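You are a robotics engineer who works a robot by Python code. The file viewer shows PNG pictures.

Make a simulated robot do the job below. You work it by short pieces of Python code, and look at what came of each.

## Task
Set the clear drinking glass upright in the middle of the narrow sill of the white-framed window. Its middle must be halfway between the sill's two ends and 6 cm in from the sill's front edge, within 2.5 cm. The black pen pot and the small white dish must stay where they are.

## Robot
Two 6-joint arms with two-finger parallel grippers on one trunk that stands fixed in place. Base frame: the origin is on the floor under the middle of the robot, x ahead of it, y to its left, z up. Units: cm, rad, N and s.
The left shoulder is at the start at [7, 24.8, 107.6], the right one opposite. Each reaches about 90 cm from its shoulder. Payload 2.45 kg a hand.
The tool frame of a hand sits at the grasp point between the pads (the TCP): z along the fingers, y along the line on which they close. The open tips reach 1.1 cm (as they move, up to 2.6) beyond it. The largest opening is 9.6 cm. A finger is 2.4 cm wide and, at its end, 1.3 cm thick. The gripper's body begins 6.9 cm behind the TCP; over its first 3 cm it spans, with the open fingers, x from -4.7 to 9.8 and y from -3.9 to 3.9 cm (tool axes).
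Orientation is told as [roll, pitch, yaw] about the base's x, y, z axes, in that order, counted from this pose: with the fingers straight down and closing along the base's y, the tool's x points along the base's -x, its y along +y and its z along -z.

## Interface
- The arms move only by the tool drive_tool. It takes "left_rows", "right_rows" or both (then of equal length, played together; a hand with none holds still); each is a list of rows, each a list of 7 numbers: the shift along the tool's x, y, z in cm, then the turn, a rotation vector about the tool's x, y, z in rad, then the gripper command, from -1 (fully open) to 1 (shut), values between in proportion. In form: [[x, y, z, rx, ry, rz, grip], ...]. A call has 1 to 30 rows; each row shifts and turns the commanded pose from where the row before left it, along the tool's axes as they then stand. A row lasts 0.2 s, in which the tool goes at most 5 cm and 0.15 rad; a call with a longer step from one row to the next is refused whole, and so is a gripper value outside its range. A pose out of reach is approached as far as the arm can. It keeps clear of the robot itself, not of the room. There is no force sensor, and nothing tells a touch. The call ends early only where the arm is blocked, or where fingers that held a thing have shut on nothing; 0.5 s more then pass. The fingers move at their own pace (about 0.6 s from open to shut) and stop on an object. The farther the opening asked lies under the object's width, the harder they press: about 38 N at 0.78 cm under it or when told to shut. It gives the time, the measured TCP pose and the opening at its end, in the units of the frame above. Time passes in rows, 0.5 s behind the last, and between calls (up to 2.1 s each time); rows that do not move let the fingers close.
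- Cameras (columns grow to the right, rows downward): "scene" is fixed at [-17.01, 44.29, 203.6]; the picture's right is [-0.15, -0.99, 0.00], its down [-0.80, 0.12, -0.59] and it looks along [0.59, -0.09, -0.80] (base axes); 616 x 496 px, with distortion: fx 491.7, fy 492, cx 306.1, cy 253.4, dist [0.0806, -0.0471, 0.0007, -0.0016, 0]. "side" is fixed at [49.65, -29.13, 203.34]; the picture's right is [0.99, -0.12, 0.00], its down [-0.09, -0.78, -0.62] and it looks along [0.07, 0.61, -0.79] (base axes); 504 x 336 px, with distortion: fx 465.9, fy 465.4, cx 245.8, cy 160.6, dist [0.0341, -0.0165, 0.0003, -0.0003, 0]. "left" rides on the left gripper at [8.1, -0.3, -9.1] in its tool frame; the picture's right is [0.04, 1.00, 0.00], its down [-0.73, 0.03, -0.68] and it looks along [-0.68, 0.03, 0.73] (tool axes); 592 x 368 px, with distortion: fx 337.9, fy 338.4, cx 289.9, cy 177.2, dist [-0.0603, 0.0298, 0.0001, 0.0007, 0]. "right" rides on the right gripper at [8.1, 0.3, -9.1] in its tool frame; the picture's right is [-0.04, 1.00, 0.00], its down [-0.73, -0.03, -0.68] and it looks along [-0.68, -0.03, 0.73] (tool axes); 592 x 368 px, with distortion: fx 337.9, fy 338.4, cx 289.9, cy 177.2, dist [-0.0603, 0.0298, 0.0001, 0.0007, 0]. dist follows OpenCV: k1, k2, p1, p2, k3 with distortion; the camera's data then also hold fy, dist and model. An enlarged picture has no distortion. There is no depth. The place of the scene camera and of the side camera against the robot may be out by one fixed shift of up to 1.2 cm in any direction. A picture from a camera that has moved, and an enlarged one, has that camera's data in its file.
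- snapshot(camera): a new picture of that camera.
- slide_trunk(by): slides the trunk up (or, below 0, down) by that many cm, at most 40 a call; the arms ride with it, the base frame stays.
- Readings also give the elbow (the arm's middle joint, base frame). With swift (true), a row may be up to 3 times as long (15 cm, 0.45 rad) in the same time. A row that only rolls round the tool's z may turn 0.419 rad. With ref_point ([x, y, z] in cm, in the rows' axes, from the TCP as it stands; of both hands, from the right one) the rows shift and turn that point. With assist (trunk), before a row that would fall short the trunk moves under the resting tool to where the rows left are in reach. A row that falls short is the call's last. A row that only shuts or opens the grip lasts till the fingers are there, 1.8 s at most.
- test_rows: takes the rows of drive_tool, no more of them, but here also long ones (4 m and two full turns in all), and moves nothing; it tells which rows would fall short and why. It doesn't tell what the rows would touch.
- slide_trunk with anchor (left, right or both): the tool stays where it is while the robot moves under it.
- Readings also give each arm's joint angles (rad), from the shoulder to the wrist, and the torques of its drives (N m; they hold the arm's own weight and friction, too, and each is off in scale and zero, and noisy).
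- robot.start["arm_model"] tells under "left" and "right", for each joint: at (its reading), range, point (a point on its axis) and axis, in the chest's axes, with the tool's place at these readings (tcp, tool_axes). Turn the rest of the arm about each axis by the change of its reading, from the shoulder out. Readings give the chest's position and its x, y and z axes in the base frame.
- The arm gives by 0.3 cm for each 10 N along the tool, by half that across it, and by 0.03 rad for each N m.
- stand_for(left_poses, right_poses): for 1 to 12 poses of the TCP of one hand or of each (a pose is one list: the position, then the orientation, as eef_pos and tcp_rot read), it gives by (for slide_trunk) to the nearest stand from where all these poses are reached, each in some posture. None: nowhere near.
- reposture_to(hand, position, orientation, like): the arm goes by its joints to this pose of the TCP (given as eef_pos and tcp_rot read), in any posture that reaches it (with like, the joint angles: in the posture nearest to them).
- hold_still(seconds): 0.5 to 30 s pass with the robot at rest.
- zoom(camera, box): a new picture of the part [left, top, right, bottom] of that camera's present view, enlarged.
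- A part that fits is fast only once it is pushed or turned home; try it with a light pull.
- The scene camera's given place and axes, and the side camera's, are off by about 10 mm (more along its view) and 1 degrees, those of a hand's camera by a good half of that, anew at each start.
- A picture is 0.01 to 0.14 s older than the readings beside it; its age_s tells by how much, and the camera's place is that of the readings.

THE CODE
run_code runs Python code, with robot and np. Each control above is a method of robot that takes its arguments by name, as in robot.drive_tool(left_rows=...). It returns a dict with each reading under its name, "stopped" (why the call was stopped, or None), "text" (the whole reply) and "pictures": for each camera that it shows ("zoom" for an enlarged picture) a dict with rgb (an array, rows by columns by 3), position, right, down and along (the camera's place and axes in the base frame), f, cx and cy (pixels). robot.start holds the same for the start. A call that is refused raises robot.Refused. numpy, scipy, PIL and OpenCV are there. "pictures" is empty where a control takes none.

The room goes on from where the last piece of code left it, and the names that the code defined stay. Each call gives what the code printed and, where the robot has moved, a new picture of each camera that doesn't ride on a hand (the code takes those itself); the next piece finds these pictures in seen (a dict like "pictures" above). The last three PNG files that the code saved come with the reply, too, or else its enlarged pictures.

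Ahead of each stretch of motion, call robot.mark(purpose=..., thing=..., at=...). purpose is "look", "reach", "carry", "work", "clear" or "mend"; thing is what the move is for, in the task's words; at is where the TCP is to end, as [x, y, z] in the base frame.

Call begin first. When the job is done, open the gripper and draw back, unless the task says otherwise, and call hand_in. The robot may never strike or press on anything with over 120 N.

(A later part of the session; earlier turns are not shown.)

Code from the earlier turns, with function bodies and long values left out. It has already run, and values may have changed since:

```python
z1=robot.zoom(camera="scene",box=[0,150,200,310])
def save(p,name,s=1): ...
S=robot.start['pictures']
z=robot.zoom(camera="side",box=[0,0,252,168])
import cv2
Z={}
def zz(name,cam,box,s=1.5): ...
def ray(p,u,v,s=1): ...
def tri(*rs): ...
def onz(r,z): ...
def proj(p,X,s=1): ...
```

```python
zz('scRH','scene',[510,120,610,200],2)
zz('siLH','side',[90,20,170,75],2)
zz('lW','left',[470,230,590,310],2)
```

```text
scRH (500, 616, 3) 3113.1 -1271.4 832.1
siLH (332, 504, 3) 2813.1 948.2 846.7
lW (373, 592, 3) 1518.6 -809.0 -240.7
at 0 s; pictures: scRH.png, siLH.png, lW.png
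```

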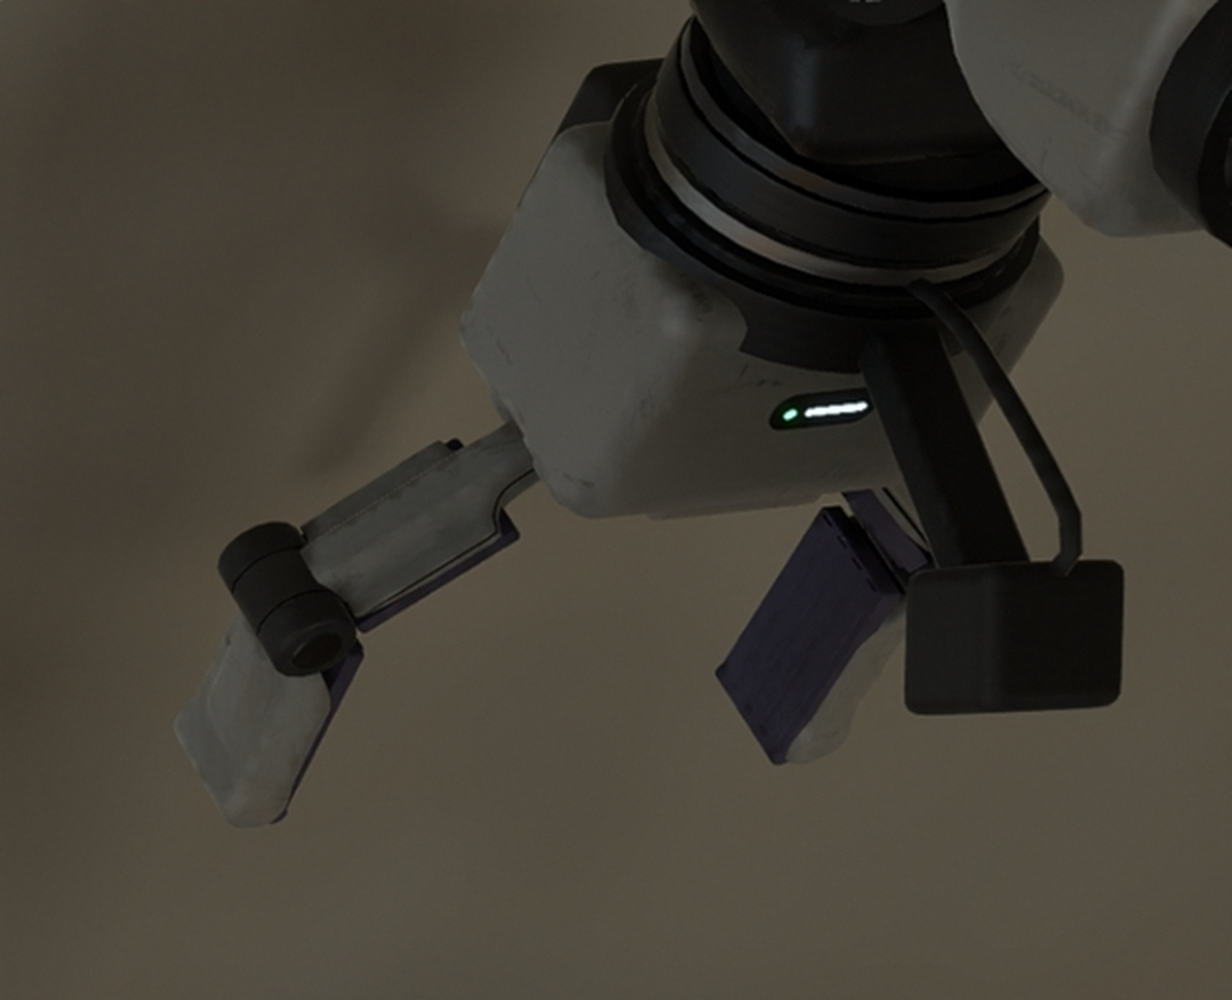

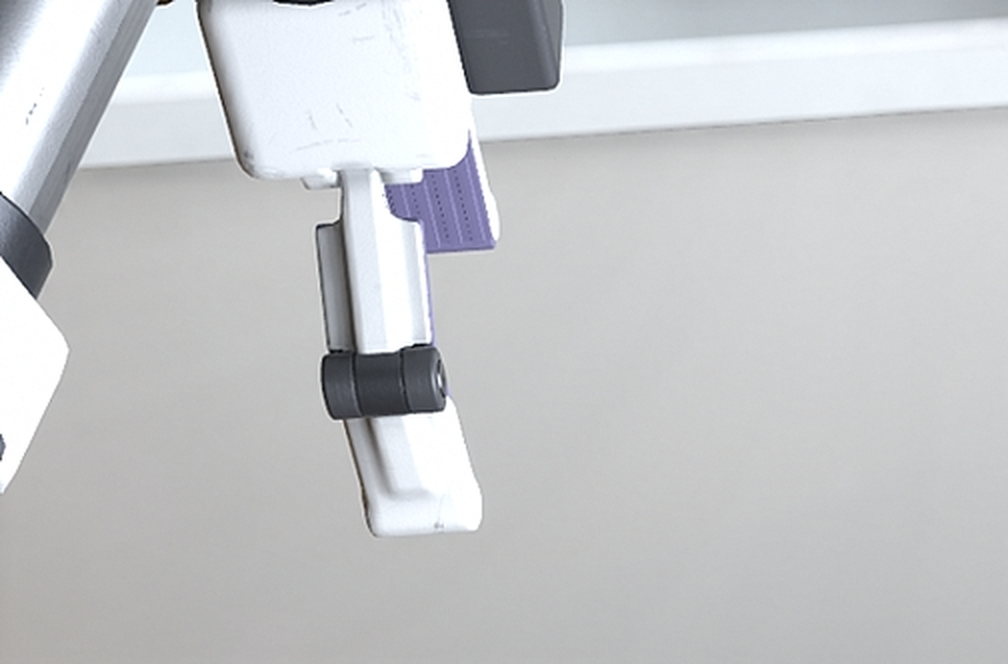

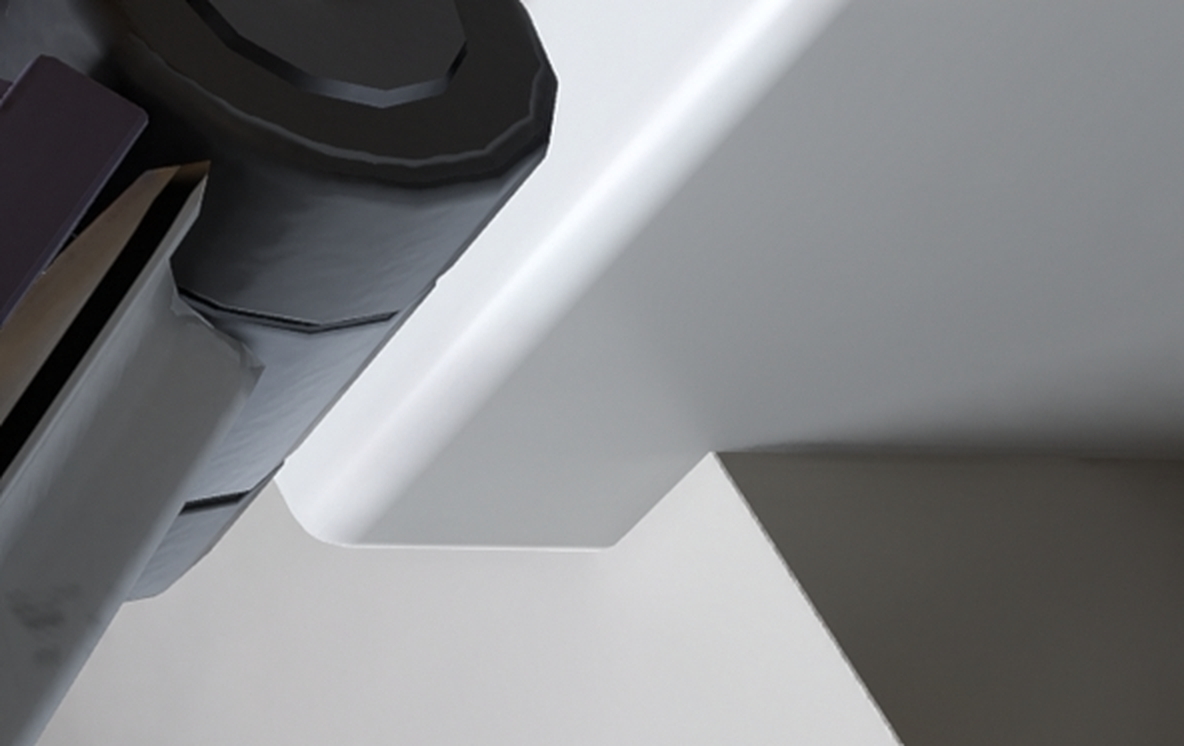

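```python
from scipy.optimize import least_squares
from scipy.spatial.transform import Rotation as Rot
Z['l0']=S['left'];Z['s1']=z['pictures']['zoom']
def camof(n): return 'scene' if n.startswith('sc') else ('left' if n.startswith('l') else 'side')
obs=[('LF','scL',36,703,2,3),('LF','siL',251,287,2,2),('LF','lL',846,243,2,2),
('LW','scL',88,463,2,1.5),('LW','lL',754,417,2,1.5),
('LR','scL',226,443,2,1),('LR','lL',628,417,2,1),
('RF','scR',920,650,2,2),('RF','siR',356,480,2,3),
('RW','scR',861,448,2,1.5),('RW','siR',630,455,2,2.5),
('RR','scR',742,459,2,1),('RR','siR',605,332,2,1),
('rim','scG',587,405,2,1),('rim','siG',529,239,2,1),
('gb','scG',683,660,2,3),('gb','siG',508,450,2,3),('gb','lG',447,466,2,3),
('pt','sc1',72,151,1,1),('pt','siL',662,73,2,1),
('hb','scH',680,885,2,2),('hb','siH',324,574,2,2),
('ht','scH',572,410,2,3),('ht','siH',349,185,2,3),
('f1','scF',114,106,2,1),('f1','lF',731,392,2,1),
('f2','scF',364,69,2,1),('f2','lF',459,381,2,1),
('f3','scF',610,33,2,1),('f3','lF',185,373,2,1),
('dp','scF',545,211,2,1),('dp','lF',196,174,2,1),
('w2','lW',714,452,2,1),('w2','s1',811,52,2,1),
('w3','lW',612,548,2,1),('w3','s1',846,51,2,2),
('rt1','scRH',716,674,2,2),('rt2','scRH',778,765,2,2),('lt1','siLH',496,249,2,2),
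('lt1','l0',797,365,2,6),('lt2','l0',832,276,2,6),('lt3','l0',355,353,2,6),('lt4','l0',330,260,2,6)]
known={'rt1':[57.47,-29.52,117.88],'rt2':[55.27,-29.52,117.88],'lt1':[28.01,89.3,114.67],'lt2':[25.81,89.3,114.67],'lt3':[28.01,79.7,114.67],'lt4':[25.81,79.7,114.67]}
cams=['scene','side','left']
def corr(p,c):
    q=dict(p);A=np.stack([p['right'],p['down'],p['along']],1)
    B=A@Rot.from_rotvec(c[3:]).as_matrix()
    q['position']=np.array(p['position'])+A@c[:3];q['right'],q['down'],q['along']=B.T
    return q
def BA(obs):
    names=sorted({o[0] for o in obs})
    X0=[known[n] if n in known else tri(*[ray(Z[o[1]],*o[2:5]) for o in obs if o[0]==n])[0] for n in names]
    def un(x): return {c:x[6*i:6*i+6] for i,c in enumerate(cams)},{n:x[18+3*i:21+3*i] for i,n in enumerate(names)}
    def res(x):
        C,P=un(x);r=[]
        for n,im,u,v,s,w in obs:
            p=corr(Z[im],C[camof(im)]);r+=list((proj(p,P[n],s)[0]-[u,v])/s/p['f']/(0.0007*w))
        for c in cams:
            k=.5 if c=='left' else 1
            r+=list(C[c][:3]/(0.35 if c=='left' else 0.9))+list(C[c][3:]/(0.012*k))
        for n in known:
            if n in P: r+=list((P[n]-known[n])/0.15)
        for n in ('f1','f2','f3'): r.append(P[n][2]/0.2)
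        zs=np.array([P[n][2] for n in ('LF','LW','LR','RF','RW','RR')]);r+=list((zs-zs.mean())/0.08)
        r+=list((P['rim'][:2]-P['gb'][:2])/0.2)
        return np.array(r)
    s=least_squares(res,np.r_[np.zeros(18),np.ravel(X0)],x_scale='jac')
    C,P=un(s.x);sd=np.sqrt(np.diag(np.linalg.inv(s.jac.T@s.jac)));_,SD=un(sd)
    print('cost',s.cost,len(s.fun)-len(s.x))
    for c in cams: print(c,C[c].round(4))
    for n in names: print(n,P[n].round(2),SD[n].round(2))
    print([(o[0],o[1],s.fun[2*i:2*i+2].round(1)) for i,o in enumerate(obs) if np.abs(s.fun[2*i:2*i+2]).max()>1.5])
    return C,P
C,P=BA(obs)
def cz(n): return corr(Z[n],C[camof(n)])
zs=P['RR'][2]
print('mid',(P['LF']+P['RF'])/2,(P['LR']+P['RR'])/2)
print('rim dia',np.linalg.norm(onz(ray(cz('siG'),379,238,2),P['rim'][2])-onz(ray(cz('siG'),679,242,2),P['rim'][2])))
print('base',onz(ray(cz('siG'),381,476,2),zs),onz(ray(cz('siG'),633,478,2),zs),onz(ray(cz('siG'),510,566,2),zs))
print('frame foot',onz(ray(cz('scG'),0,578,2),zs),onz(ray(cz('scG'),1200,447,2),zs),onz(ray(cz('scR'),655,180,2),zs))
```

```text
cost 11.438172895887321 46
scene [-2.4400e-01  8.8540e-01  2.3907e+00 -2.3000e-03  8.0000e-03  4.9000e-03]
side [-0.0925 -0.0403 -0.0086 -0.0023 -0.0001 -0.0116]
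left [-0.0185 -0.0823 -0.5642  0.0077  0.0034  0.0031]
LF [ 64.18 107.32  97.81] [0.39 0.33 0.32]
LR [ 70.8  104.83  97.87] [0.47 0.33 0.33]
LW [ 70.73 107.47  97.87] [0.48 0.35 0.34]
RF [64.57 12.58 97.84] [0.34 0.23 0.34]
RR [70.52 15.26 97.85] [0.32 0.19 0.33]
RW [70.49 12.5  97.84] [0.34 0.21 0.34]
dp [58.37 25.91  4.55] [0.52 0.34 0.51]
f1 [69.79 48.16 -0.  ] [0.54 0.34 0.19]
f2 [ 6.975e+01  3.411e+01 -1.000e-02] [0.54 0.35 0.19]
f3 [6.982e+01 2.005e+01 1.000e-02] [0.54 0.36 0.19]
gb [73.65 69.39 99.13] [0.32 0.2  0.28]
hb [ 72.44  55.46 129.92] [0.32 0.27 0.32]
ht [ 71.8   55.38 142.23] [0.38 0.33 0.35]
lt1 [ 28.11  89.24 114.67] [0.11 0.11 0.12]
lt2 [ 25.77  89.32 114.66] [0.11 0.11 0.13]
lt3 [ 28.06  79.77 114.69] [0.12 0.1  0.12]
lt4 [ 25.76  79.71 114.63] [0.11 0.1  0.13]
pt [ 75.5   98.5  111.51] [0.32 0.3  0.34]
rim [ 73.6   69.33 107.28] [0.29 0.21 0.3 ]
rt1 [ 57.51 -29.52 117.92] [0.14 0.13 0.14]
rt2 [ 55.24 -29.57 117.89] [0.14 0.13 0.14]
w2 [ 51.62 114.86 105.1 ] [0.3  0.38 0.26]
w3 [ 54.78 115.53 104.65] [0.37 0.42 0.3 ]
[]
mid [64.37398896 59.94762469 97.82649931] [70.66266934 60.04247713 97.86347159]
rim dia 8.017985836746952
base [70.1914579  69.94302699 97.85443723] [77.25262125 69.12229739 97.85443723] [73.2495542  66.16163348 97.85443723]
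frame foot [79.43068994 84.3671753  97.85443723] [79.30519181 58.31679574 97.85443723] [79.29767847 15.37411906 97.85443723]
at 0 s; pictures: none, as the robot has not moved
```

```python
def onx(r,x):
    o,d=r;return o+d*(x-o[0])/d[0]
print('mullion',onx(ray(cz('scG'),972,305,2),79.3),'sash',onx(ray(cz('scG'),1160,398,2),77.3))
print('plate',tri(ray(cz('scH'),606,130,2),ray(cz('siH'),553,92,2)))
R0=np.diag([-1.,1,-1])
def Rof(rpy): return Rot.from_euler('xyz',rpy).as_matrix()@R0
def rows_from(p0,Ra,poses):
    rows=[];p=np.array(p0,float);R=Ra
    for q,Q,g in poses:
        rows.append([*map(float,R.T@(q-p)),*map(float,Rot.from_matrix(R.T@Q).as_rotvec()),float(g)]);p=np.array(q,float);R=Q
    return rows
def ease(t): return t*t*(3-2*t)
def bez(pts,t):
    pts=[np.array(p,float) for p in pts]
    while len(pts)>1: pts=[a*(1-t)+b*t for a,b in zip(pts,pts[1:])]
    return pts[0]
def path(pts,Ra,Rb,n,g):
    rv=Rot.from_matrix(Ra.T@Rb).as_rotvec()
    return [(bez(pts,ease(i/n)),Ra@Rot.from_rotvec(rv*ease(i/n)).as_matrix(),g) for i in range(1,n+1)]
p0=np.array(robot.start['left_eef_pos']);Ra=Rof(robot.start['left_tcp_rot'])
rpy=[0,-np.radians(52),np.radians(15)];Rg=Rof(rpy)
G=np.array([73.6,69.35,104.0]);T=np.array([70.5,60.0,104.0])
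pre=G-Rg[:,2]*9
print('pre',pre)
for nm,v in {'camcorner':[9.8,-3.9,-6.9],'camcorner2':[9.8,3.9,-6.9],'tipR':[-1.2,-6.1,1.1],'tipL':[-1.2,6.1,1.1],'body':[-4.7,-3.9,-6.9]}.items(): print(nm,(G+Rg@v).round(1),(T+Rg@v).round(1))
ps=path([p0,pre-Rg[:,2]*10,pre],Ra,Rg,15,-1)
rows=rows_from(p0,Ra,ps)
print(np.linalg.norm(np.array(rows)[:,:3],axis=1).round(1),np.linalg.norm(np.array(rows)[:,3:6],axis=1).max())
print(robot.test_rows(left_rows=rows_from(p0,Ra,ps+[(G,Rg,-1),(G+[-1,0,2],Rg,-1),(T+[0,0,2],Rg,-1),(T,Rg,-1),(T-Rg[:,2]*15,Rg,-1)]))['text'])
```

```text
mullion [ 79.3         62.32465041 103.10292368] sash [ 77.3         58.60647161 101.69832284]
plate (array([ 76.15,  54.07, 145.44]), [0.09, 0.09])
pre [ 66.74956056  67.51443028 109.54095328]
camcorner [ 63.5  62.6 100.5] [ 60.4  53.3 100.5]
camcorner2 [ 61.5  70.1 100.5] [ 58.4  60.8 100.5]
tipR [ 76.7  63.9 104.3] [ 73.6  54.5 104.3]
tipL [ 73.6  75.7 104.3] [ 70.5  66.3 104.3]
body [ 72.2  64.9 112. ] [ 69.1  55.6 112. ]
[0.9 2.6 3.9 4.7 5.1 5.2 4.9 4.4 3.7 3.  2.4 1.8 1.2 0.7 0.3] 0.0940782139232076
left hand would fall short: row 4, 5, 20 (row 4: joint 1 at its end (1 is at the shoulder); short by 4.6 cm and 0.07 rad; the last pose is in reach with the trunk moved by 10.0 cm; with assist the robot looks for a place from which the rows are in reach)
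at 0 s; pictures: scene, side
```

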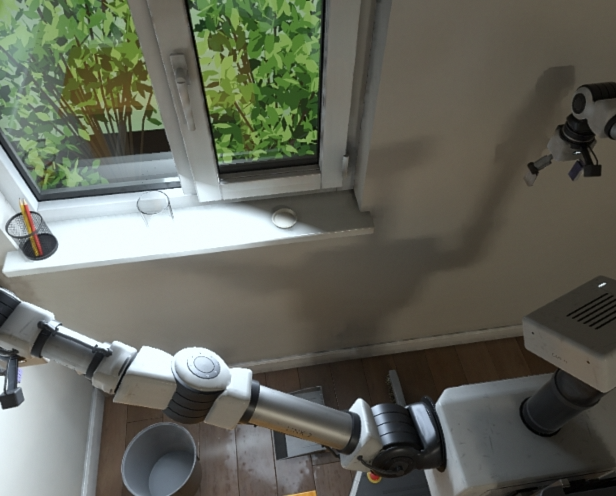

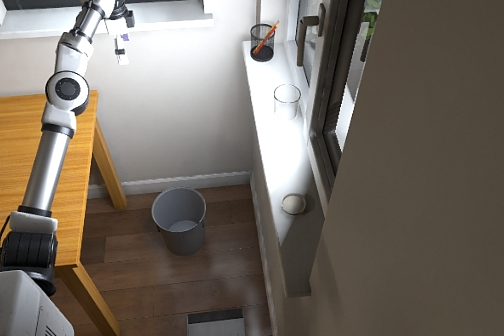

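```python
M=robot.start['arm_model']['left']
cp=np.array(robot.start['chest position']);CA=np.array(robot.start['chest axes']).T
q0=np.array(M['at']);rng=np.array(M['range'])
def fk(q):
    R=np.eye(3);t=np.zeros(3)
    for i in range(7):
        a=np.array(M['axis'][i]);pt=np.array(M['point'][i])
        if np.linalg.norm(a)<.5: continue
        Ri=Rot.from_rotvec(a/np.linalg.norm(a)*(q[i]-q0[i])).as_matrix()
        t=t+R@(pt-Ri@pt);R=R@Ri
    return cp+CA@(R@M['tcp']+t),CA@R@np.array(M['tool_axes']).T
print(fk(q0))
idx=[0,1,3,4,5,6]
def ik(p,R,qs):
    def f(x):
        q=np.zeros(7);q[idx]=x;a,B=fk(q);return np.r_[a-p,20*Rot.from_matrix(B.T@R).as_rotvec()]
    s=least_squares(f,np.array(qs)[idx]);q=np.zeros(7);q[idx]=s.x;return q,s.cost
q=q0
for p,R,g in ps+[(G,Rg,-1),(G+[-1,0,2],Rg,-1),(T+[0,0,2],Rg,-1),(T,Rg,-1),(T-Rg[:,2]*15,Rg,-1),(T+[-16,-4,3],Rg,-1)]:
    q,c=ik(p,R,q);print(p.round(1),q.round(2),round(c,3))
qp,_=ik(pre,Rg,q)
for t in np.linspace(0,1,11):
    a,B=fk(q0+(qp-q0)*t);print(a.round(1),Rot.from_matrix(B@R0).as_euler('xyz').round(2))
```

```text
(array([ 26.644276,  84.259074, 116.041632]), array([[-1.00001568e+00,  7.15960000e-04,  2.90000000e-03],
       [ 7.87680000e-04,  1.00001254e+00,  3.50000000e-03],
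       [-2.80176000e-03,  3.49804000e-03, -1.00002850e+00]]))
[ 27.7  84.  115.8] [ 2.79  1.05  0.    0.3  -1.04 -1.92 -1.08] 0.0
[ 30.   82.7 115.7] [ 2.92  1.05  0.    0.5  -1.07 -1.86 -0.92] 0.0
[ 33.3  80.8 115.7] [ 2.98  1.05  0.    0.65 -1.05 -1.8  -0.77] 0.0
[ 37.5  78.5 115.6] [ 2.99  1.03  0.    0.77 -0.99 -1.7  -0.63] 0.0
[ 42.   76.1 115.3] [ 2.97  1.    0.    0.87 -0.91 -1.57 -0.52] 0.0
[ 46.5  73.7 115. ] [ 2.93  0.96  0.    0.95 -0.84 -1.42 -0.42] 0.0
[ 50.9  71.6 114.5] [ 2.88  0.92  0.    1.01 -0.78 -1.26 -0.34] 0.0
[ 54.9  69.9 113.9] [ 2.82  0.89  0.    1.06 -0.73 -1.1  -0.28] 0.0
[ 58.3  68.7 113.1] [ 2.78  0.86  0.    1.1  -0.69 -0.95 -0.22] 0.0
[ 61.1  67.9 112.3] [ 2.73  0.85  0.    1.13 -0.68 -0.8  -0.18] 0.0
[ 63.3  67.4 111.5] [ 2.7   0.84  0.    1.16 -0.67 -0.67 -0.14] 0.0
[ 64.9  67.3 110.8] [ 2.67  0.84  0.    1.18 -0.67 -0.56 -0.1 ] 0.0
[ 66.   67.4 110.1] [ 2.65  0.84  0.    1.19 -0.68 -0.48 -0.07] 0.0
[ 66.6  67.5 109.7] [ 2.63  0.84  0.    1.2  -0.69 -0.43 -0.05] 0.0
[ 66.7  67.5 109.5] [ 2.63  0.84  0.    1.2  -0.7  -0.41 -0.04] 0.0
[ 73.6  69.4 104. ] [ 2.23  0.72  0.    0.82 -0.01 -0.44 -0.53] 0.0
[ 72.6  69.4 106. ] [ 2.3   0.73  0.    0.86 -0.1  -0.45 -0.47] 0.0
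[ 70.5  60.  106. ] [ 2.53  0.7   0.    1.33 -0.92 -0.25  0.35] 0.0
[ 70.5  60.  104. ] [ 2.5   0.71  0.    1.35 -1.02 -0.21  0.45] 0.0
[ 59.1  56.9 113.2] [ 3.04  0.91  0.    1.74 -1.51 -0.58  0.76] 0.0
[ 54.5  56.  107. ] [ 3.26  1.27  0.    1.97 -1.91 -0.88  0.89] 0.0
[ 26.6  84.3 116. ] [ 0. -0. -0.]
[ 31.1  85.2 115.7] [ 0.11 -0.05  0.01]
[ 35.7  85.4 115.3] [ 0.2  -0.12  0.01]
[ 40.4  85.1 114.9] [ 0.26 -0.2   0.01]
[ 45.1  84.1 114.5] [ 0.31 -0.29 -0.  ]
[ 49.7  82.4 113.9] [ 0.34 -0.4  -0.  ]
[ 54.   80.2 113.2] [ 0.34 -0.51  0.  ]
[ 57.9  77.6 112.4] [ 0.31 -0.62  0.02]
[ 61.4  74.5 111.5] [ 0.25 -0.72  0.06]
[ 64.3  71.1 110.5] [ 0.15 -0.82  0.14]
[ 66.7  67.5 109.5] [-0.   -0.91  0.26]
at 0 s; pictures: none, as the robot has not moved
```

```python
for th,yw in [(52,15),(45,15),(45,10),(48,5),(42,15)]:
    Rg=Rof([0,-np.radians(th),np.radians(yw)]);pre=G-Rg[:,2]*9
    ps=path([p0,[44,84,115],pre-Rg[:,2]*6,pre],Ra,Rg,16,-1)
    h=np.array([np.cos(np.radians(yw)),np.sin(np.radians(yw)),0])
    ext=[(G,Rg,-1),(G+[-1,0,2],Rg,-1),(T+[0,0,2],Rg,-1),(T,Rg,-1),(T-h*12+[0,0,4],Rg,-1)]
    q=q0;Q=[]
    for p,R,g in ps+ext:
        q,c=ik(p,R,q);Q.append(q)
    Q=np.array(Q);print(th,yw,'max j1',Q[:16,0].max().round(2),'min j4',Q[:,3].min().round(2));print(Q[15:].round(2))
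    rr=rows_from(p0,Ra,ps+ext);print(np.linalg.norm(np.array(rr)[:16,:3],axis=1).max().round(2),robot.test_rows(left_rows=rr)['text'])
```

```text
52 15 max j1 2.69 min j4 -1.45
[[ 1.39  0.76  0.   -0.84  0.46 -1.41 -0.29]
 [ 1.48  0.68  0.   -0.46  0.4  -1.12 -0.41]
 [ 1.5   0.69  0.   -0.5   0.39 -1.17 -0.4 ]
 [ 1.28  0.63  0.   -0.97  0.38 -1.39 -0.15]
 [ 1.23  0.64  0.   -0.99  0.4  -1.36 -0.14]
 [ 1.1   0.82  0.   -1.45  0.6  -1.67  0.05]]
4.88 left hand would fall short: row 21 (row 21: joint 1 at its end (1 is at the shoulder); short by 1.2 cm and 0.0 rad; the last pose is in reach with the trunk moved by 5.0 cm; with assist the robot looks for a place from which the rows are in reach)
45 15 max j1 2.69 min j4 0.18
[[ 2.53  0.76  0.    1.02 -0.48 -0.61 -0.2 ]
 [ 2.14  0.68  0.    0.62 -0.03 -0.67 -0.46]
 [ 2.21  0.69  0.    0.68 -0.09 -0.68 -0.43]
 [ 2.49  0.66  0.    1.22 -0.61 -0.42  0.08]
 [ 2.46  0.67  0.    1.25 -0.64 -0.38  0.11]
 [ 2.95  0.92  0.    1.73 -1.45 -0.6   0.71]]
4.97 every row is in reach
45 10 max j1 2.69 min j4 -1.33
[[ 1.58  0.73  0.   -0.6   0.38 -1.48 -0.45]
 [ 1.67  0.67  0.   -0.18  0.32 -1.14 -0.54]
 [ 1.68  0.68  0.   -0.24  0.32 -1.21 -0.53]
 [ 1.38  0.62  0.   -0.84  0.39 -1.49 -0.27]
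 [ 1.33  0.63  0.   -0.86  0.41 -1.47 -0.26]
 [ 1.19  0.81  0.   -1.33  0.63 -1.78 -0.08]]
4.9 left hand would fall short: row 3, 21 (row 3: the arm is stretched; short by 1.7 cm and 0.017 rad; the last pose is in reach with the trunk moved by 5.0 cm; with assist the robot looks for a place from which the rows are in reach)
48 5 max j1 2.69 min j4 -1.31
[[ 1.55  0.77  0.   -0.61  0.5  -1.46 -0.55]
 [ 1.65  0.69  0.   -0.19  0.44 -1.14 -0.66]
 [ 1.66  0.7   0.   -0.25  0.43 -1.2  -0.64]
 [ 1.35  0.65  0.   -0.85  0.5  -1.46 -0.35]
 [ 1.3   0.66  0.   -0.87  0.52 -1.43 -0.34]
 [ 1.15  0.88  0.   -1.31  0.77 -1.7  -0.15]]
4.8 left hand would fall short: row 3, 21 (row 3: the arm is stretched; short by 1.6 cm and 0.035 rad; the last pose is in reach with the trunk moved by 10.0 cm; with assist the robot looks for a place from which the rows are in reach)
42 15 max j1 2.69 min j4 -1.33
[[ 1.62  0.68  0.   -0.56  0.26 -1.49 -0.36]
 [ 1.71  0.65  0.   -0.13  0.2  -1.14 -0.43]
 [ 1.71  0.65  0.   -0.2   0.2  -1.21 -0.42]
 [ 1.41  0.59  0.   -0.81  0.28 -1.52 -0.2 ]
 [ 1.36  0.6   0.   -0.83  0.3  -1.5  -0.19]
 [ 1.22  0.74  0.   -1.33  0.5  -1.86 -0.03]]
5.01 left hand would fall short: row 3 (row 3: the arm is stretched; short by 0.8 cm and 0.017 rad; another posture of the arm reaches the last pose; with assist the robot looks for a place from which the rows are in reach)
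at 0 s; pictures: scene, side
```

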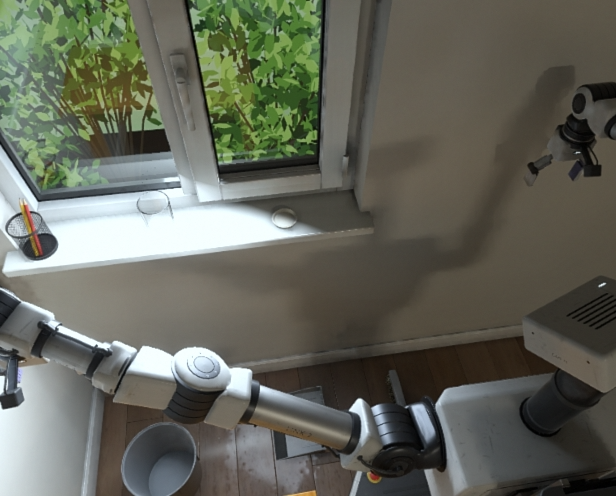

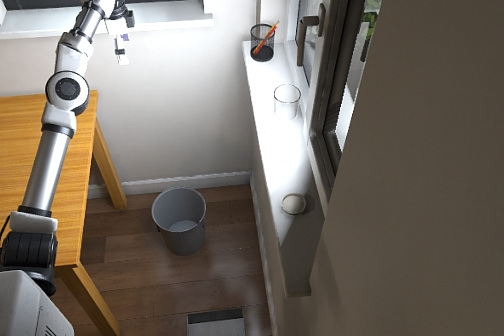

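```python
Rg=Rof([0,-np.radians(45),np.radians(15)]);pre=G-Rg[:,2]*10
ps=path([p0,[43,80.5,115],pre-Rg[:,2]*6,pre],Ra,Rg,17,-1)
q=q0;Q=[]
for p,R,g in ps:
    q,c=ik(p,R,q);Q.append(q)
Q=np.array(Q);print(Q[:,0].round(2),Q[:,3].round(2))
rows=rows_from(p0,Ra,ps);t=robot.test_rows(left_rows=rows)['text'];print(t)
if 'every row' in t and Q[:,0].max()<2.93 and Q[:,3].min()>0.2:
    robot.mark(purpose="reach",thing="clear drinking glass",at=G.tolist())
    r=robot.drive_tool(left_rows=rows);print(r['text'])
    Z['l1']=robot.snapshot(camera='left')['pictures']['left'];save(Z['l1'],'l1.png',2)
```

```text
[2.69 2.63 2.48 2.35 2.23 2.11 2.01 1.93 1.85 1.79 1.74 1.69 1.65 1.61
 1.58 1.56 1.55] [ 0.18  0.13  0.   -0.1  -0.19 -0.28 -0.36 -0.43 -0.48 -0.53 -0.57 -0.6
 -0.63 -0.65 -0.67 -0.68 -0.69]
every row is in reach
at 0 s; pictures: scene, side
```

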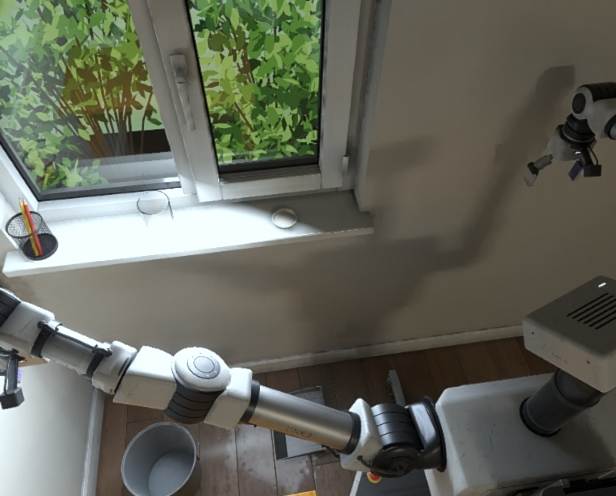

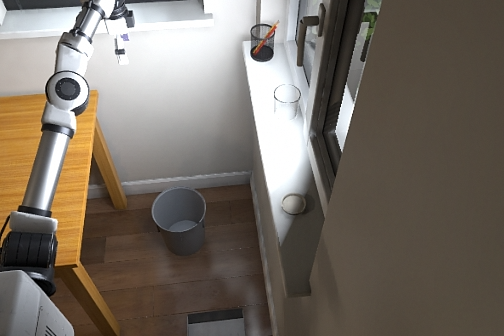

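```python
off=p0-fk(q0)[0]
def ik(p,R,qs):
    def f(x):
        q=np.zeros(7);q[idx]=x;a,B=fk(q);return np.r_[a+off-p,20*Rot.from_matrix(B.T@R).as_rotvec()]
    x0=np.array(qs)[idx].copy();x0[2]=max(x0[2],0.5)
    s=least_squares(f,x0,bounds=([-9,-9,0.035,-9,-9,-9],[9]*6));q=np.zeros(7);q[idx]=s.x;return q,s.cost
q=q0;Q=[];cs=[]
for p,R,g in ps:
    q,c=ik(p,R,q);Q.append(q);cs.append(c)
Q=np.array(Q);print(Q[:,0].round(2),Q[:,3].round(2),max(cs))
if Q[:,0].max()<2.93 and Q[:,3].min()>0.2 and max(cs)<1e-3:
    robot.mark(purpose="reach",thing="clear drinking glass",at=G.tolist())
    r=robot.drive_tool(left_rows=rows);print(r['text'])
    Z['l1']=robot.snapshot(camera='left')['pictures']['left'];save(Z['l1'],'l1.png',2)
```

```text
[2.78 2.81 2.84 2.85 2.86 2.85 2.82 2.79 2.75 2.71 2.67 2.64 2.62 2.6
 2.59 2.59 2.59] [0.26 0.33 0.41 0.5  0.58 0.67 0.74 0.81 0.86 0.91 0.95 0.98 1.01 1.03
 1.05 1.07 1.07] 1.688426511497303e-22
t: 4.8
left_eef_pos: [66.51, 67.36, 111.21]
left_tcp_rot: [0.001, -0.785, 0.26]
left_opening: 9.59
left_joint angles: [2.604, 0.782, 0.0, 1.091, -0.569, -0.613, -0.131]
left_joint torques: [16.91, -16.64, -1.09, -5.17, -0.07, 0.53, 0.21]
left_elbow: [23.62, 51.01, 129.17]
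right_eef_pos: [56.35, -24.71, 118.97]
right_tcp_rot: [0.0, 0.003, -0.001]
right_opening: 9.61
right_joint angles: [2.737, 0.002, 0.0, 1.304, -0.002, -1.431, 0.0]
right_joint torques: [13.93, 0.14, 0.05, -8.77, 0.15, -0.01, -0.08]
right_elbow: [24.53, -24.85, 140.99]
left joints allow a turn about the tool's z of: [2.793, -3.142]
trunk travel left (down, up): [-56.1, 27.9]
chest position: [0.41, 0.17, 107.67]
chest axes: [[1.0, 0.0, -0.0035], [0.0, 1.0, -0.0016], [0.0035, 0.0016, 1.0]]
at 5 s; pictures: scene, side, l1.png
```

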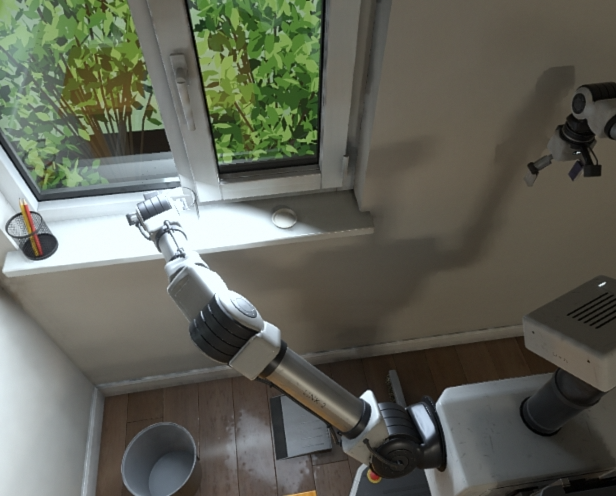

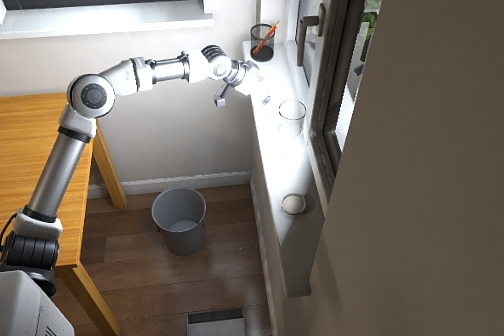

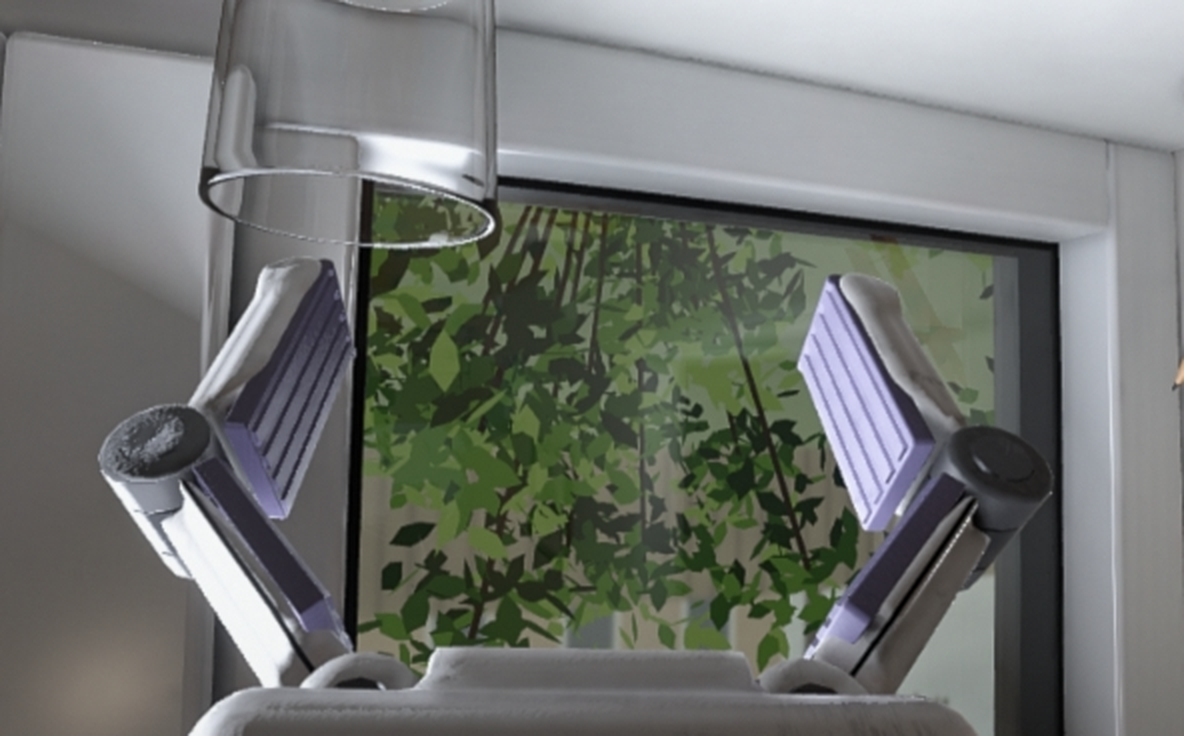

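```python
zz('scG2','scene',[125,165,225,245],2)
zz('siG2','side',[245,85,335,145],2)
zz('lG2','left',[60,0,284,140],2)
print('closest planned fingertip to old rim',min(np.hypot(max(np.linalg.norm((p+R@v)[:2]-G[:2])-4,0),max((p+R@v)[2]-107.3,0)) for p,R,g in ps for v in [np.array([a,b,1.1]) for a in(-1.2,1.2) for b in(-6.1,-4.8,4.8,6.1)]))
```

```text
scG2 (500, 616, 3) 3077.8 1120.7 551.6
siG2 (332, 504, 3) 2574.8 7.8 417.9
lG2 (373, 592, 3) 864.7 607.0 467.6
closest planned fingertip to old rim 5.037530654179333
at 5 s; pictures: scG2.png, siG2.png, lG2.png
```

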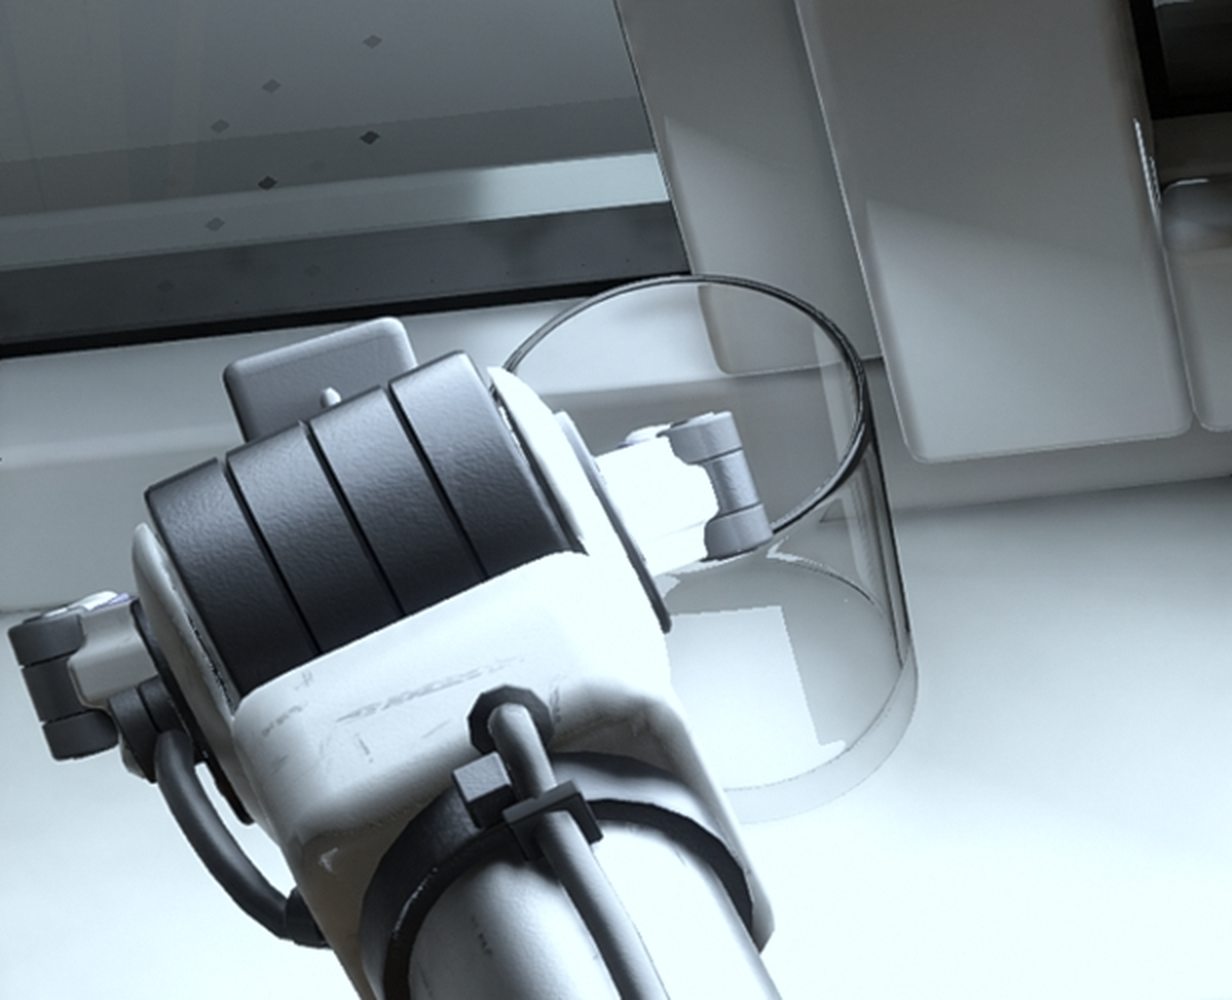

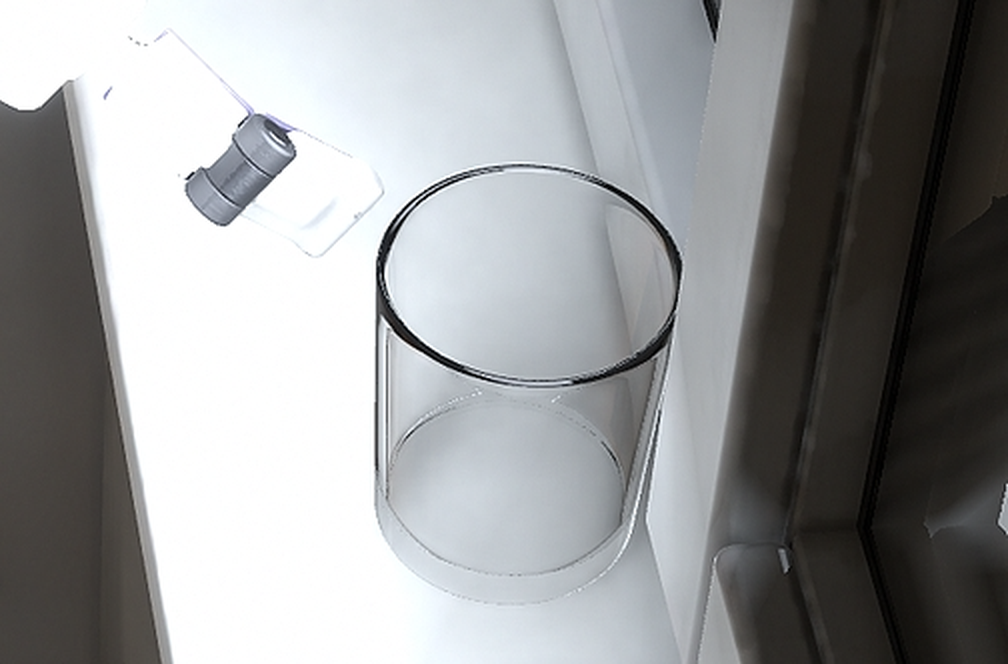

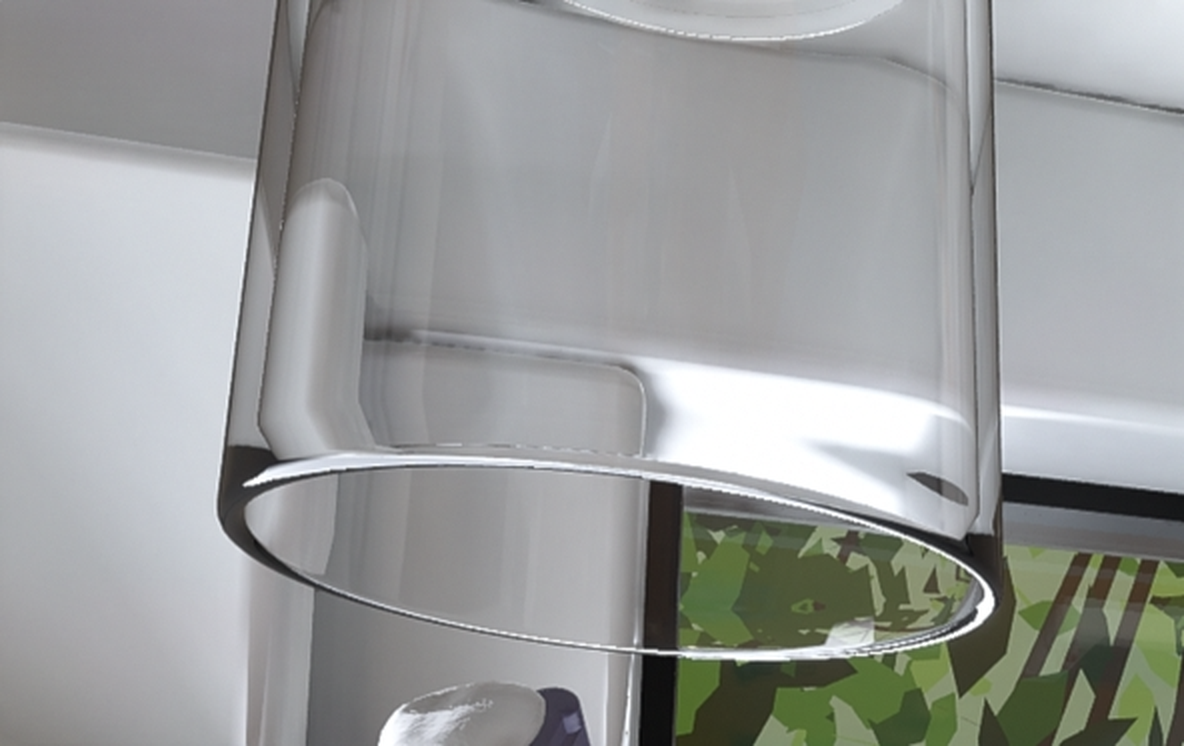

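```python
print('side rim',onz(ray(cz('siG2'),530,275,2),107.28))
# tangent rays in hand camera
for cam in (cz('lG2'),Z['lG2']):
    a=ray(cam,219,512,2);b=ray(cam,1002,590,2)
    aa=np.arctan2(a[1][1],a[1][0]);bb=np.arctan2(b[1][1],b[1][0]);d=4.0/np.sin(abs(aa-bb)/2);m=(aa+bb)/2
    print('hand rim',a[0][:2]+d*np.array([np.cos(m),np.sin(m)]))
print('sash corner',tri(ray(cz('scG2'),915,463,2),ray(cz('scG'),1160,398,2),ray(cz('l1'),232,58,2)))
print('sash joint',tri(ray(cz('scG2'),1192,432,2),ray(cz('l1'),7,32,2)))
print('mullion corner',tri(ray(cz('scG2'),720,374,2),ray(cz('lG2'),645,368,2)))
print('sash stile',tri(ray(cz('scG2'),1163,225,2),ray(cz('siG2'),716,550,2)))
print('pencil',tri(ray(cz('sc1'),72,151),ray(cz('siL'),662,73,2),ray(cz('l1'),1171,390,2)))
G2=np.r_[onz(ray(cz('siG2'),530,275,2),107.28)[:2],104.0]
for yw in (15,10,5,0):
    R=Rof([0,-np.radians(45),np.radians(yw)])
    print(yw,'tipR',(G2+R@[-1.2,-6.1,1.1]).round(1),(G2+R@[-1.2,-5.2,1.9]).round(1),ik(G2,R,r['left_joint angles'])[0].round(2),ik(T,R,r['left_joint angles'])[0].round(2),ik(T-R[:,2]*12,R,r['left_joint angles'])[0].round(2))
```

```text
side rim [ 73.92482644  62.58342384 107.28      ]
hand rim [74.19584366 62.92483271]
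hand rim [74.77082575 63.03948876]
sash corner (array([ 77.51,  58.63, 101.47]), [0.07, 0.01, 0.06])
sash joint (array([ 77.28,  52.6 , 101.73]), [0.06, 0.06])
mullion corner (array([ 79.46,  62.6 , 102.85]), [0.12, 0.12])
sash stile (array([ 76.78,  52.17, 108.23]), [0.22, 0.22])
pencil (array([ 75.56,  98.58, 111.39]), [0.07, 0.06, 0.05])
15 tipR [ 77.1  57.1 104.1] [ 77.4  58.1 103.5] [ 2.32  0.63  0.    0.99 -0.31 -0.47 -0.18] [ 2.48  0.67  0.    1.26 -0.67 -0.38  0.14] [ 2.87  0.77  0.    1.54 -1.08 -0.57  0.44]
10 tipR [ 76.6  56.9 104.1] [ 77.   57.8 103.5] [ 2.31  0.65  0.    0.96 -0.15 -0.51 -0.39] [ 2.48  0.69  0.    1.24 -0.48 -0.39 -0.13] [ 2.88  0.81  0.    1.5  -0.96 -0.58  0.22]
5 tipR [ 76.1  56.6 104.1] [ 76.6  57.6 103.5] [ 2.29  0.66  0.    0.92 -0.02 -0.57 -0.58] [ 2.47  0.71  0.    1.21 -0.3  -0.43 -0.38] [ 2.88  0.84  0.    1.46 -0.82 -0.6   0.  ]
0 tipR [ 75.6  56.5 104.1] [ 76.1  57.4 103.5] [ 2.26  0.67  0.    0.86  0.1  -0.64 -0.75] [ 2.46  0.72  0.    1.16 -0.14 -0.48 -0.6 ] [ 2.87  0.86  0.    1.4  -0.68 -0.63 -0.22]
at 5 s; pictures: none, as the robot has not moved
```

```python
G2=np.array([73.8,62.75,104.0]);Rg2=Rof([0,-np.radians(45),0]);pre2=G2-Rg2[:,2]*8.5
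def cur(): return np.array(r['left_eef_pos']),Rof(r['left_tcp_rot'])
p,R=cur()
rows=rows_from(p,R,path([p,G2-Rg2[:,2]*10,pre2],R,Rg2,5,-1))
robot.mark(purpose="reach",thing="clear drinking glass",at=G2.tolist())
r=robot.drive_tool(left_rows=rows);print(r['text'])
Z['l2']=robot.snapshot(camera='left')['pictures']['left'];save(Z['l2'],'l2.png',2)
zz('siG3','side',[245,85,335,145],2)
```

```text
t: 6.2
left_eef_pos: [67.89, 62.74, 110.02]
left_tcp_rot: [0.003, -0.785, 0.0]
left_opening: 9.59
left_joint angles: [2.581, 0.766, 0.0, 1.11, -0.265, -0.635, -0.541]
left_joint torques: [17.57, -16.57, -1.72, -5.15, 0.05, 0.5, 0.19]
left_elbow: [24.0, 50.95, 129.01]
right_eef_pos: [56.36, -24.71, 118.97]
right_tcp_rot: [0.0, 0.003, -0.001]
right_opening: 9.61
right_joint angles: [2.737, 0.002, 0.0, 1.304, -0.002, -1.431, 0.0]
right_joint torques: [14.73, 0.47, 0.26, -7.81, 0.17, -0.03, -0.06]
right_elbow: [24.53, -24.85, 140.99]
left joints allow a turn about the tool's z of: [2.443, -3.491]
trunk travel left (down, up): [-56.1, 27.9]
chest position: [0.43, 0.17, 107.67]
chest axes: [[1.0, 0.0, -0.0036], [0.0, 1.0, -0.0016], [0.0036, 0.0016, 1.0]]
siG3 (332, 504, 3) 2574.8 7.8 417.9
at 6 s; pictures: scene, side, l2.png, siG3.png
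```

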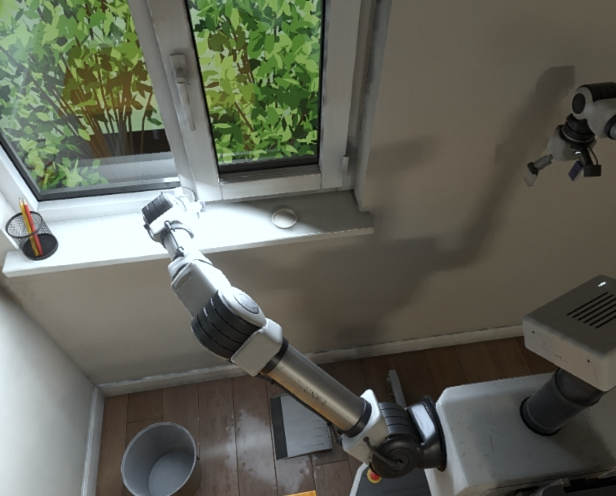

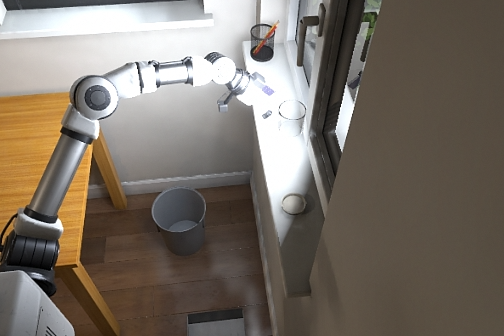

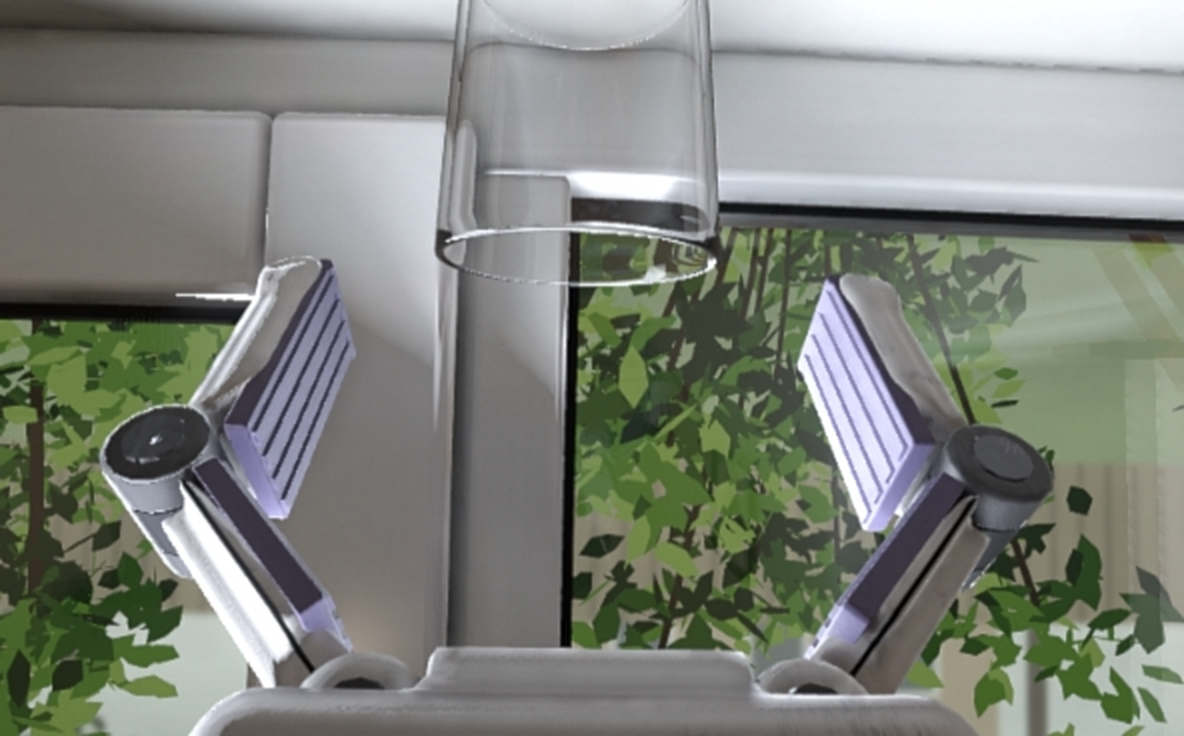

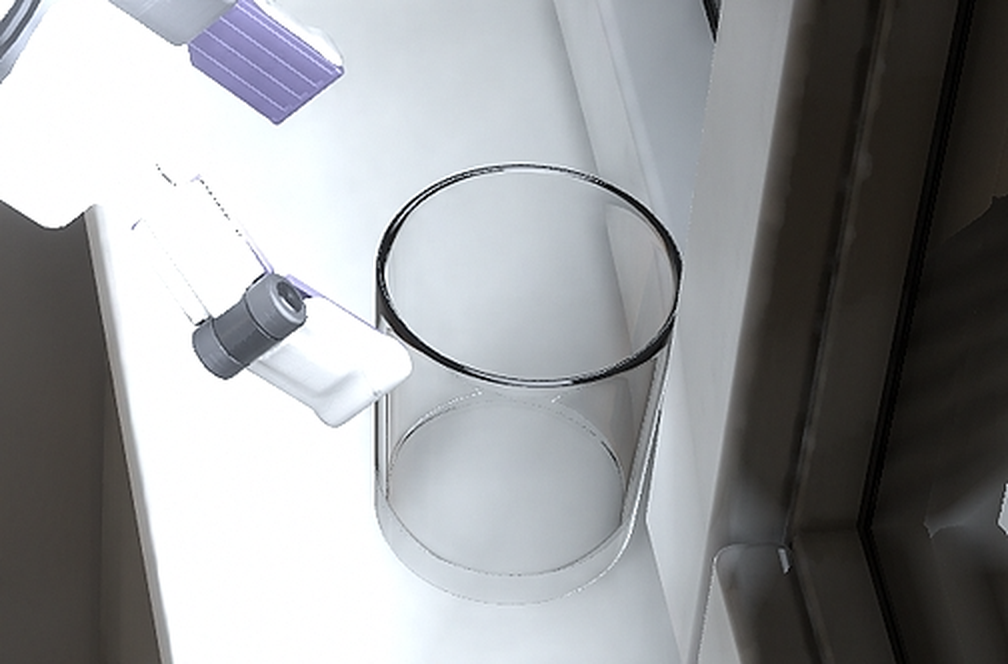

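```python
a=ray(cz('l2'),434,250,2);b=ray(cz('l2'),721,260,2)
aa=np.arctan2(a[1][1],a[1][0]);bb=np.arctan2(b[1][1],b[1][0]);d=4.0/np.sin(abs(aa-bb)/2);m=(aa+bb)/2
e=a[0][:2]+d*np.array([np.cos(m),np.sin(m)]);print('hand rim',e)
assert abs(e[1]-62.7)<0.4 and abs(e[0]-74)<0.7
G2=np.array([73.85,62.68,104.0]);g=1-2*7.15/9.6
p,R=cur()
rows=rows_from(p,R,path([p,G2],R,Rg2,7,-1))+[[0,0,0,0,0,0,-1],[0,0,0,0,0,0,g]]
r=robot.drive_tool(left_rows=rows);print(r['text'])
Z['l3']=robot.snapshot(camera='left')['pictures']['left'];save(Z['l3'],'l3.png',2)
zz('siG4','side',[245,85,335,145],2)
```

```text
hand rim [74.11088032 62.73542494]
t: 9.4
left_eef_pos: [73.81, 62.64, 104.0]
left_tcp_rot: [0.0, -0.786, 0.002]
left_opening: 7.66
left_joint angles: [2.272, 0.677, 0.0, 0.867, 0.094, -0.635, -0.75]
left_joint torques: [20.69, -11.46, -1.18, -6.45, -0.02, 0.55, 0.15]
left_elbow: [31.35, 48.64, 124.14]
right_eef_pos: [56.35, -24.74, 118.97]
right_tcp_rot: [0.0, 0.003, -0.001]
right_opening: 9.61
right_joint angles: [2.738, 0.0, 0.0, 1.306, -0.002, -1.431, 0.0]
right_joint torques: [13.77, -0.24, 0.08, -8.96, 0.21, -0.04, -0.06]
right_elbow: [24.43, -24.44, 140.84]
left joints allow a turn about the tool's z of: [2.269, -3.665]
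trunk travel left (down, up): [-56.1, 27.9]
chest position: [0.44, 0.13, 107.67]
chest axes: [[1.0, 0.0, -0.0037], [0.0, 1.0, -0.0012], [0.0037, 0.0012, 1.0]]
siG4 (332, 504, 3) 2574.8 7.8 417.9
at 9 s; pictures: scene, side, l3.png, siG4.png
```

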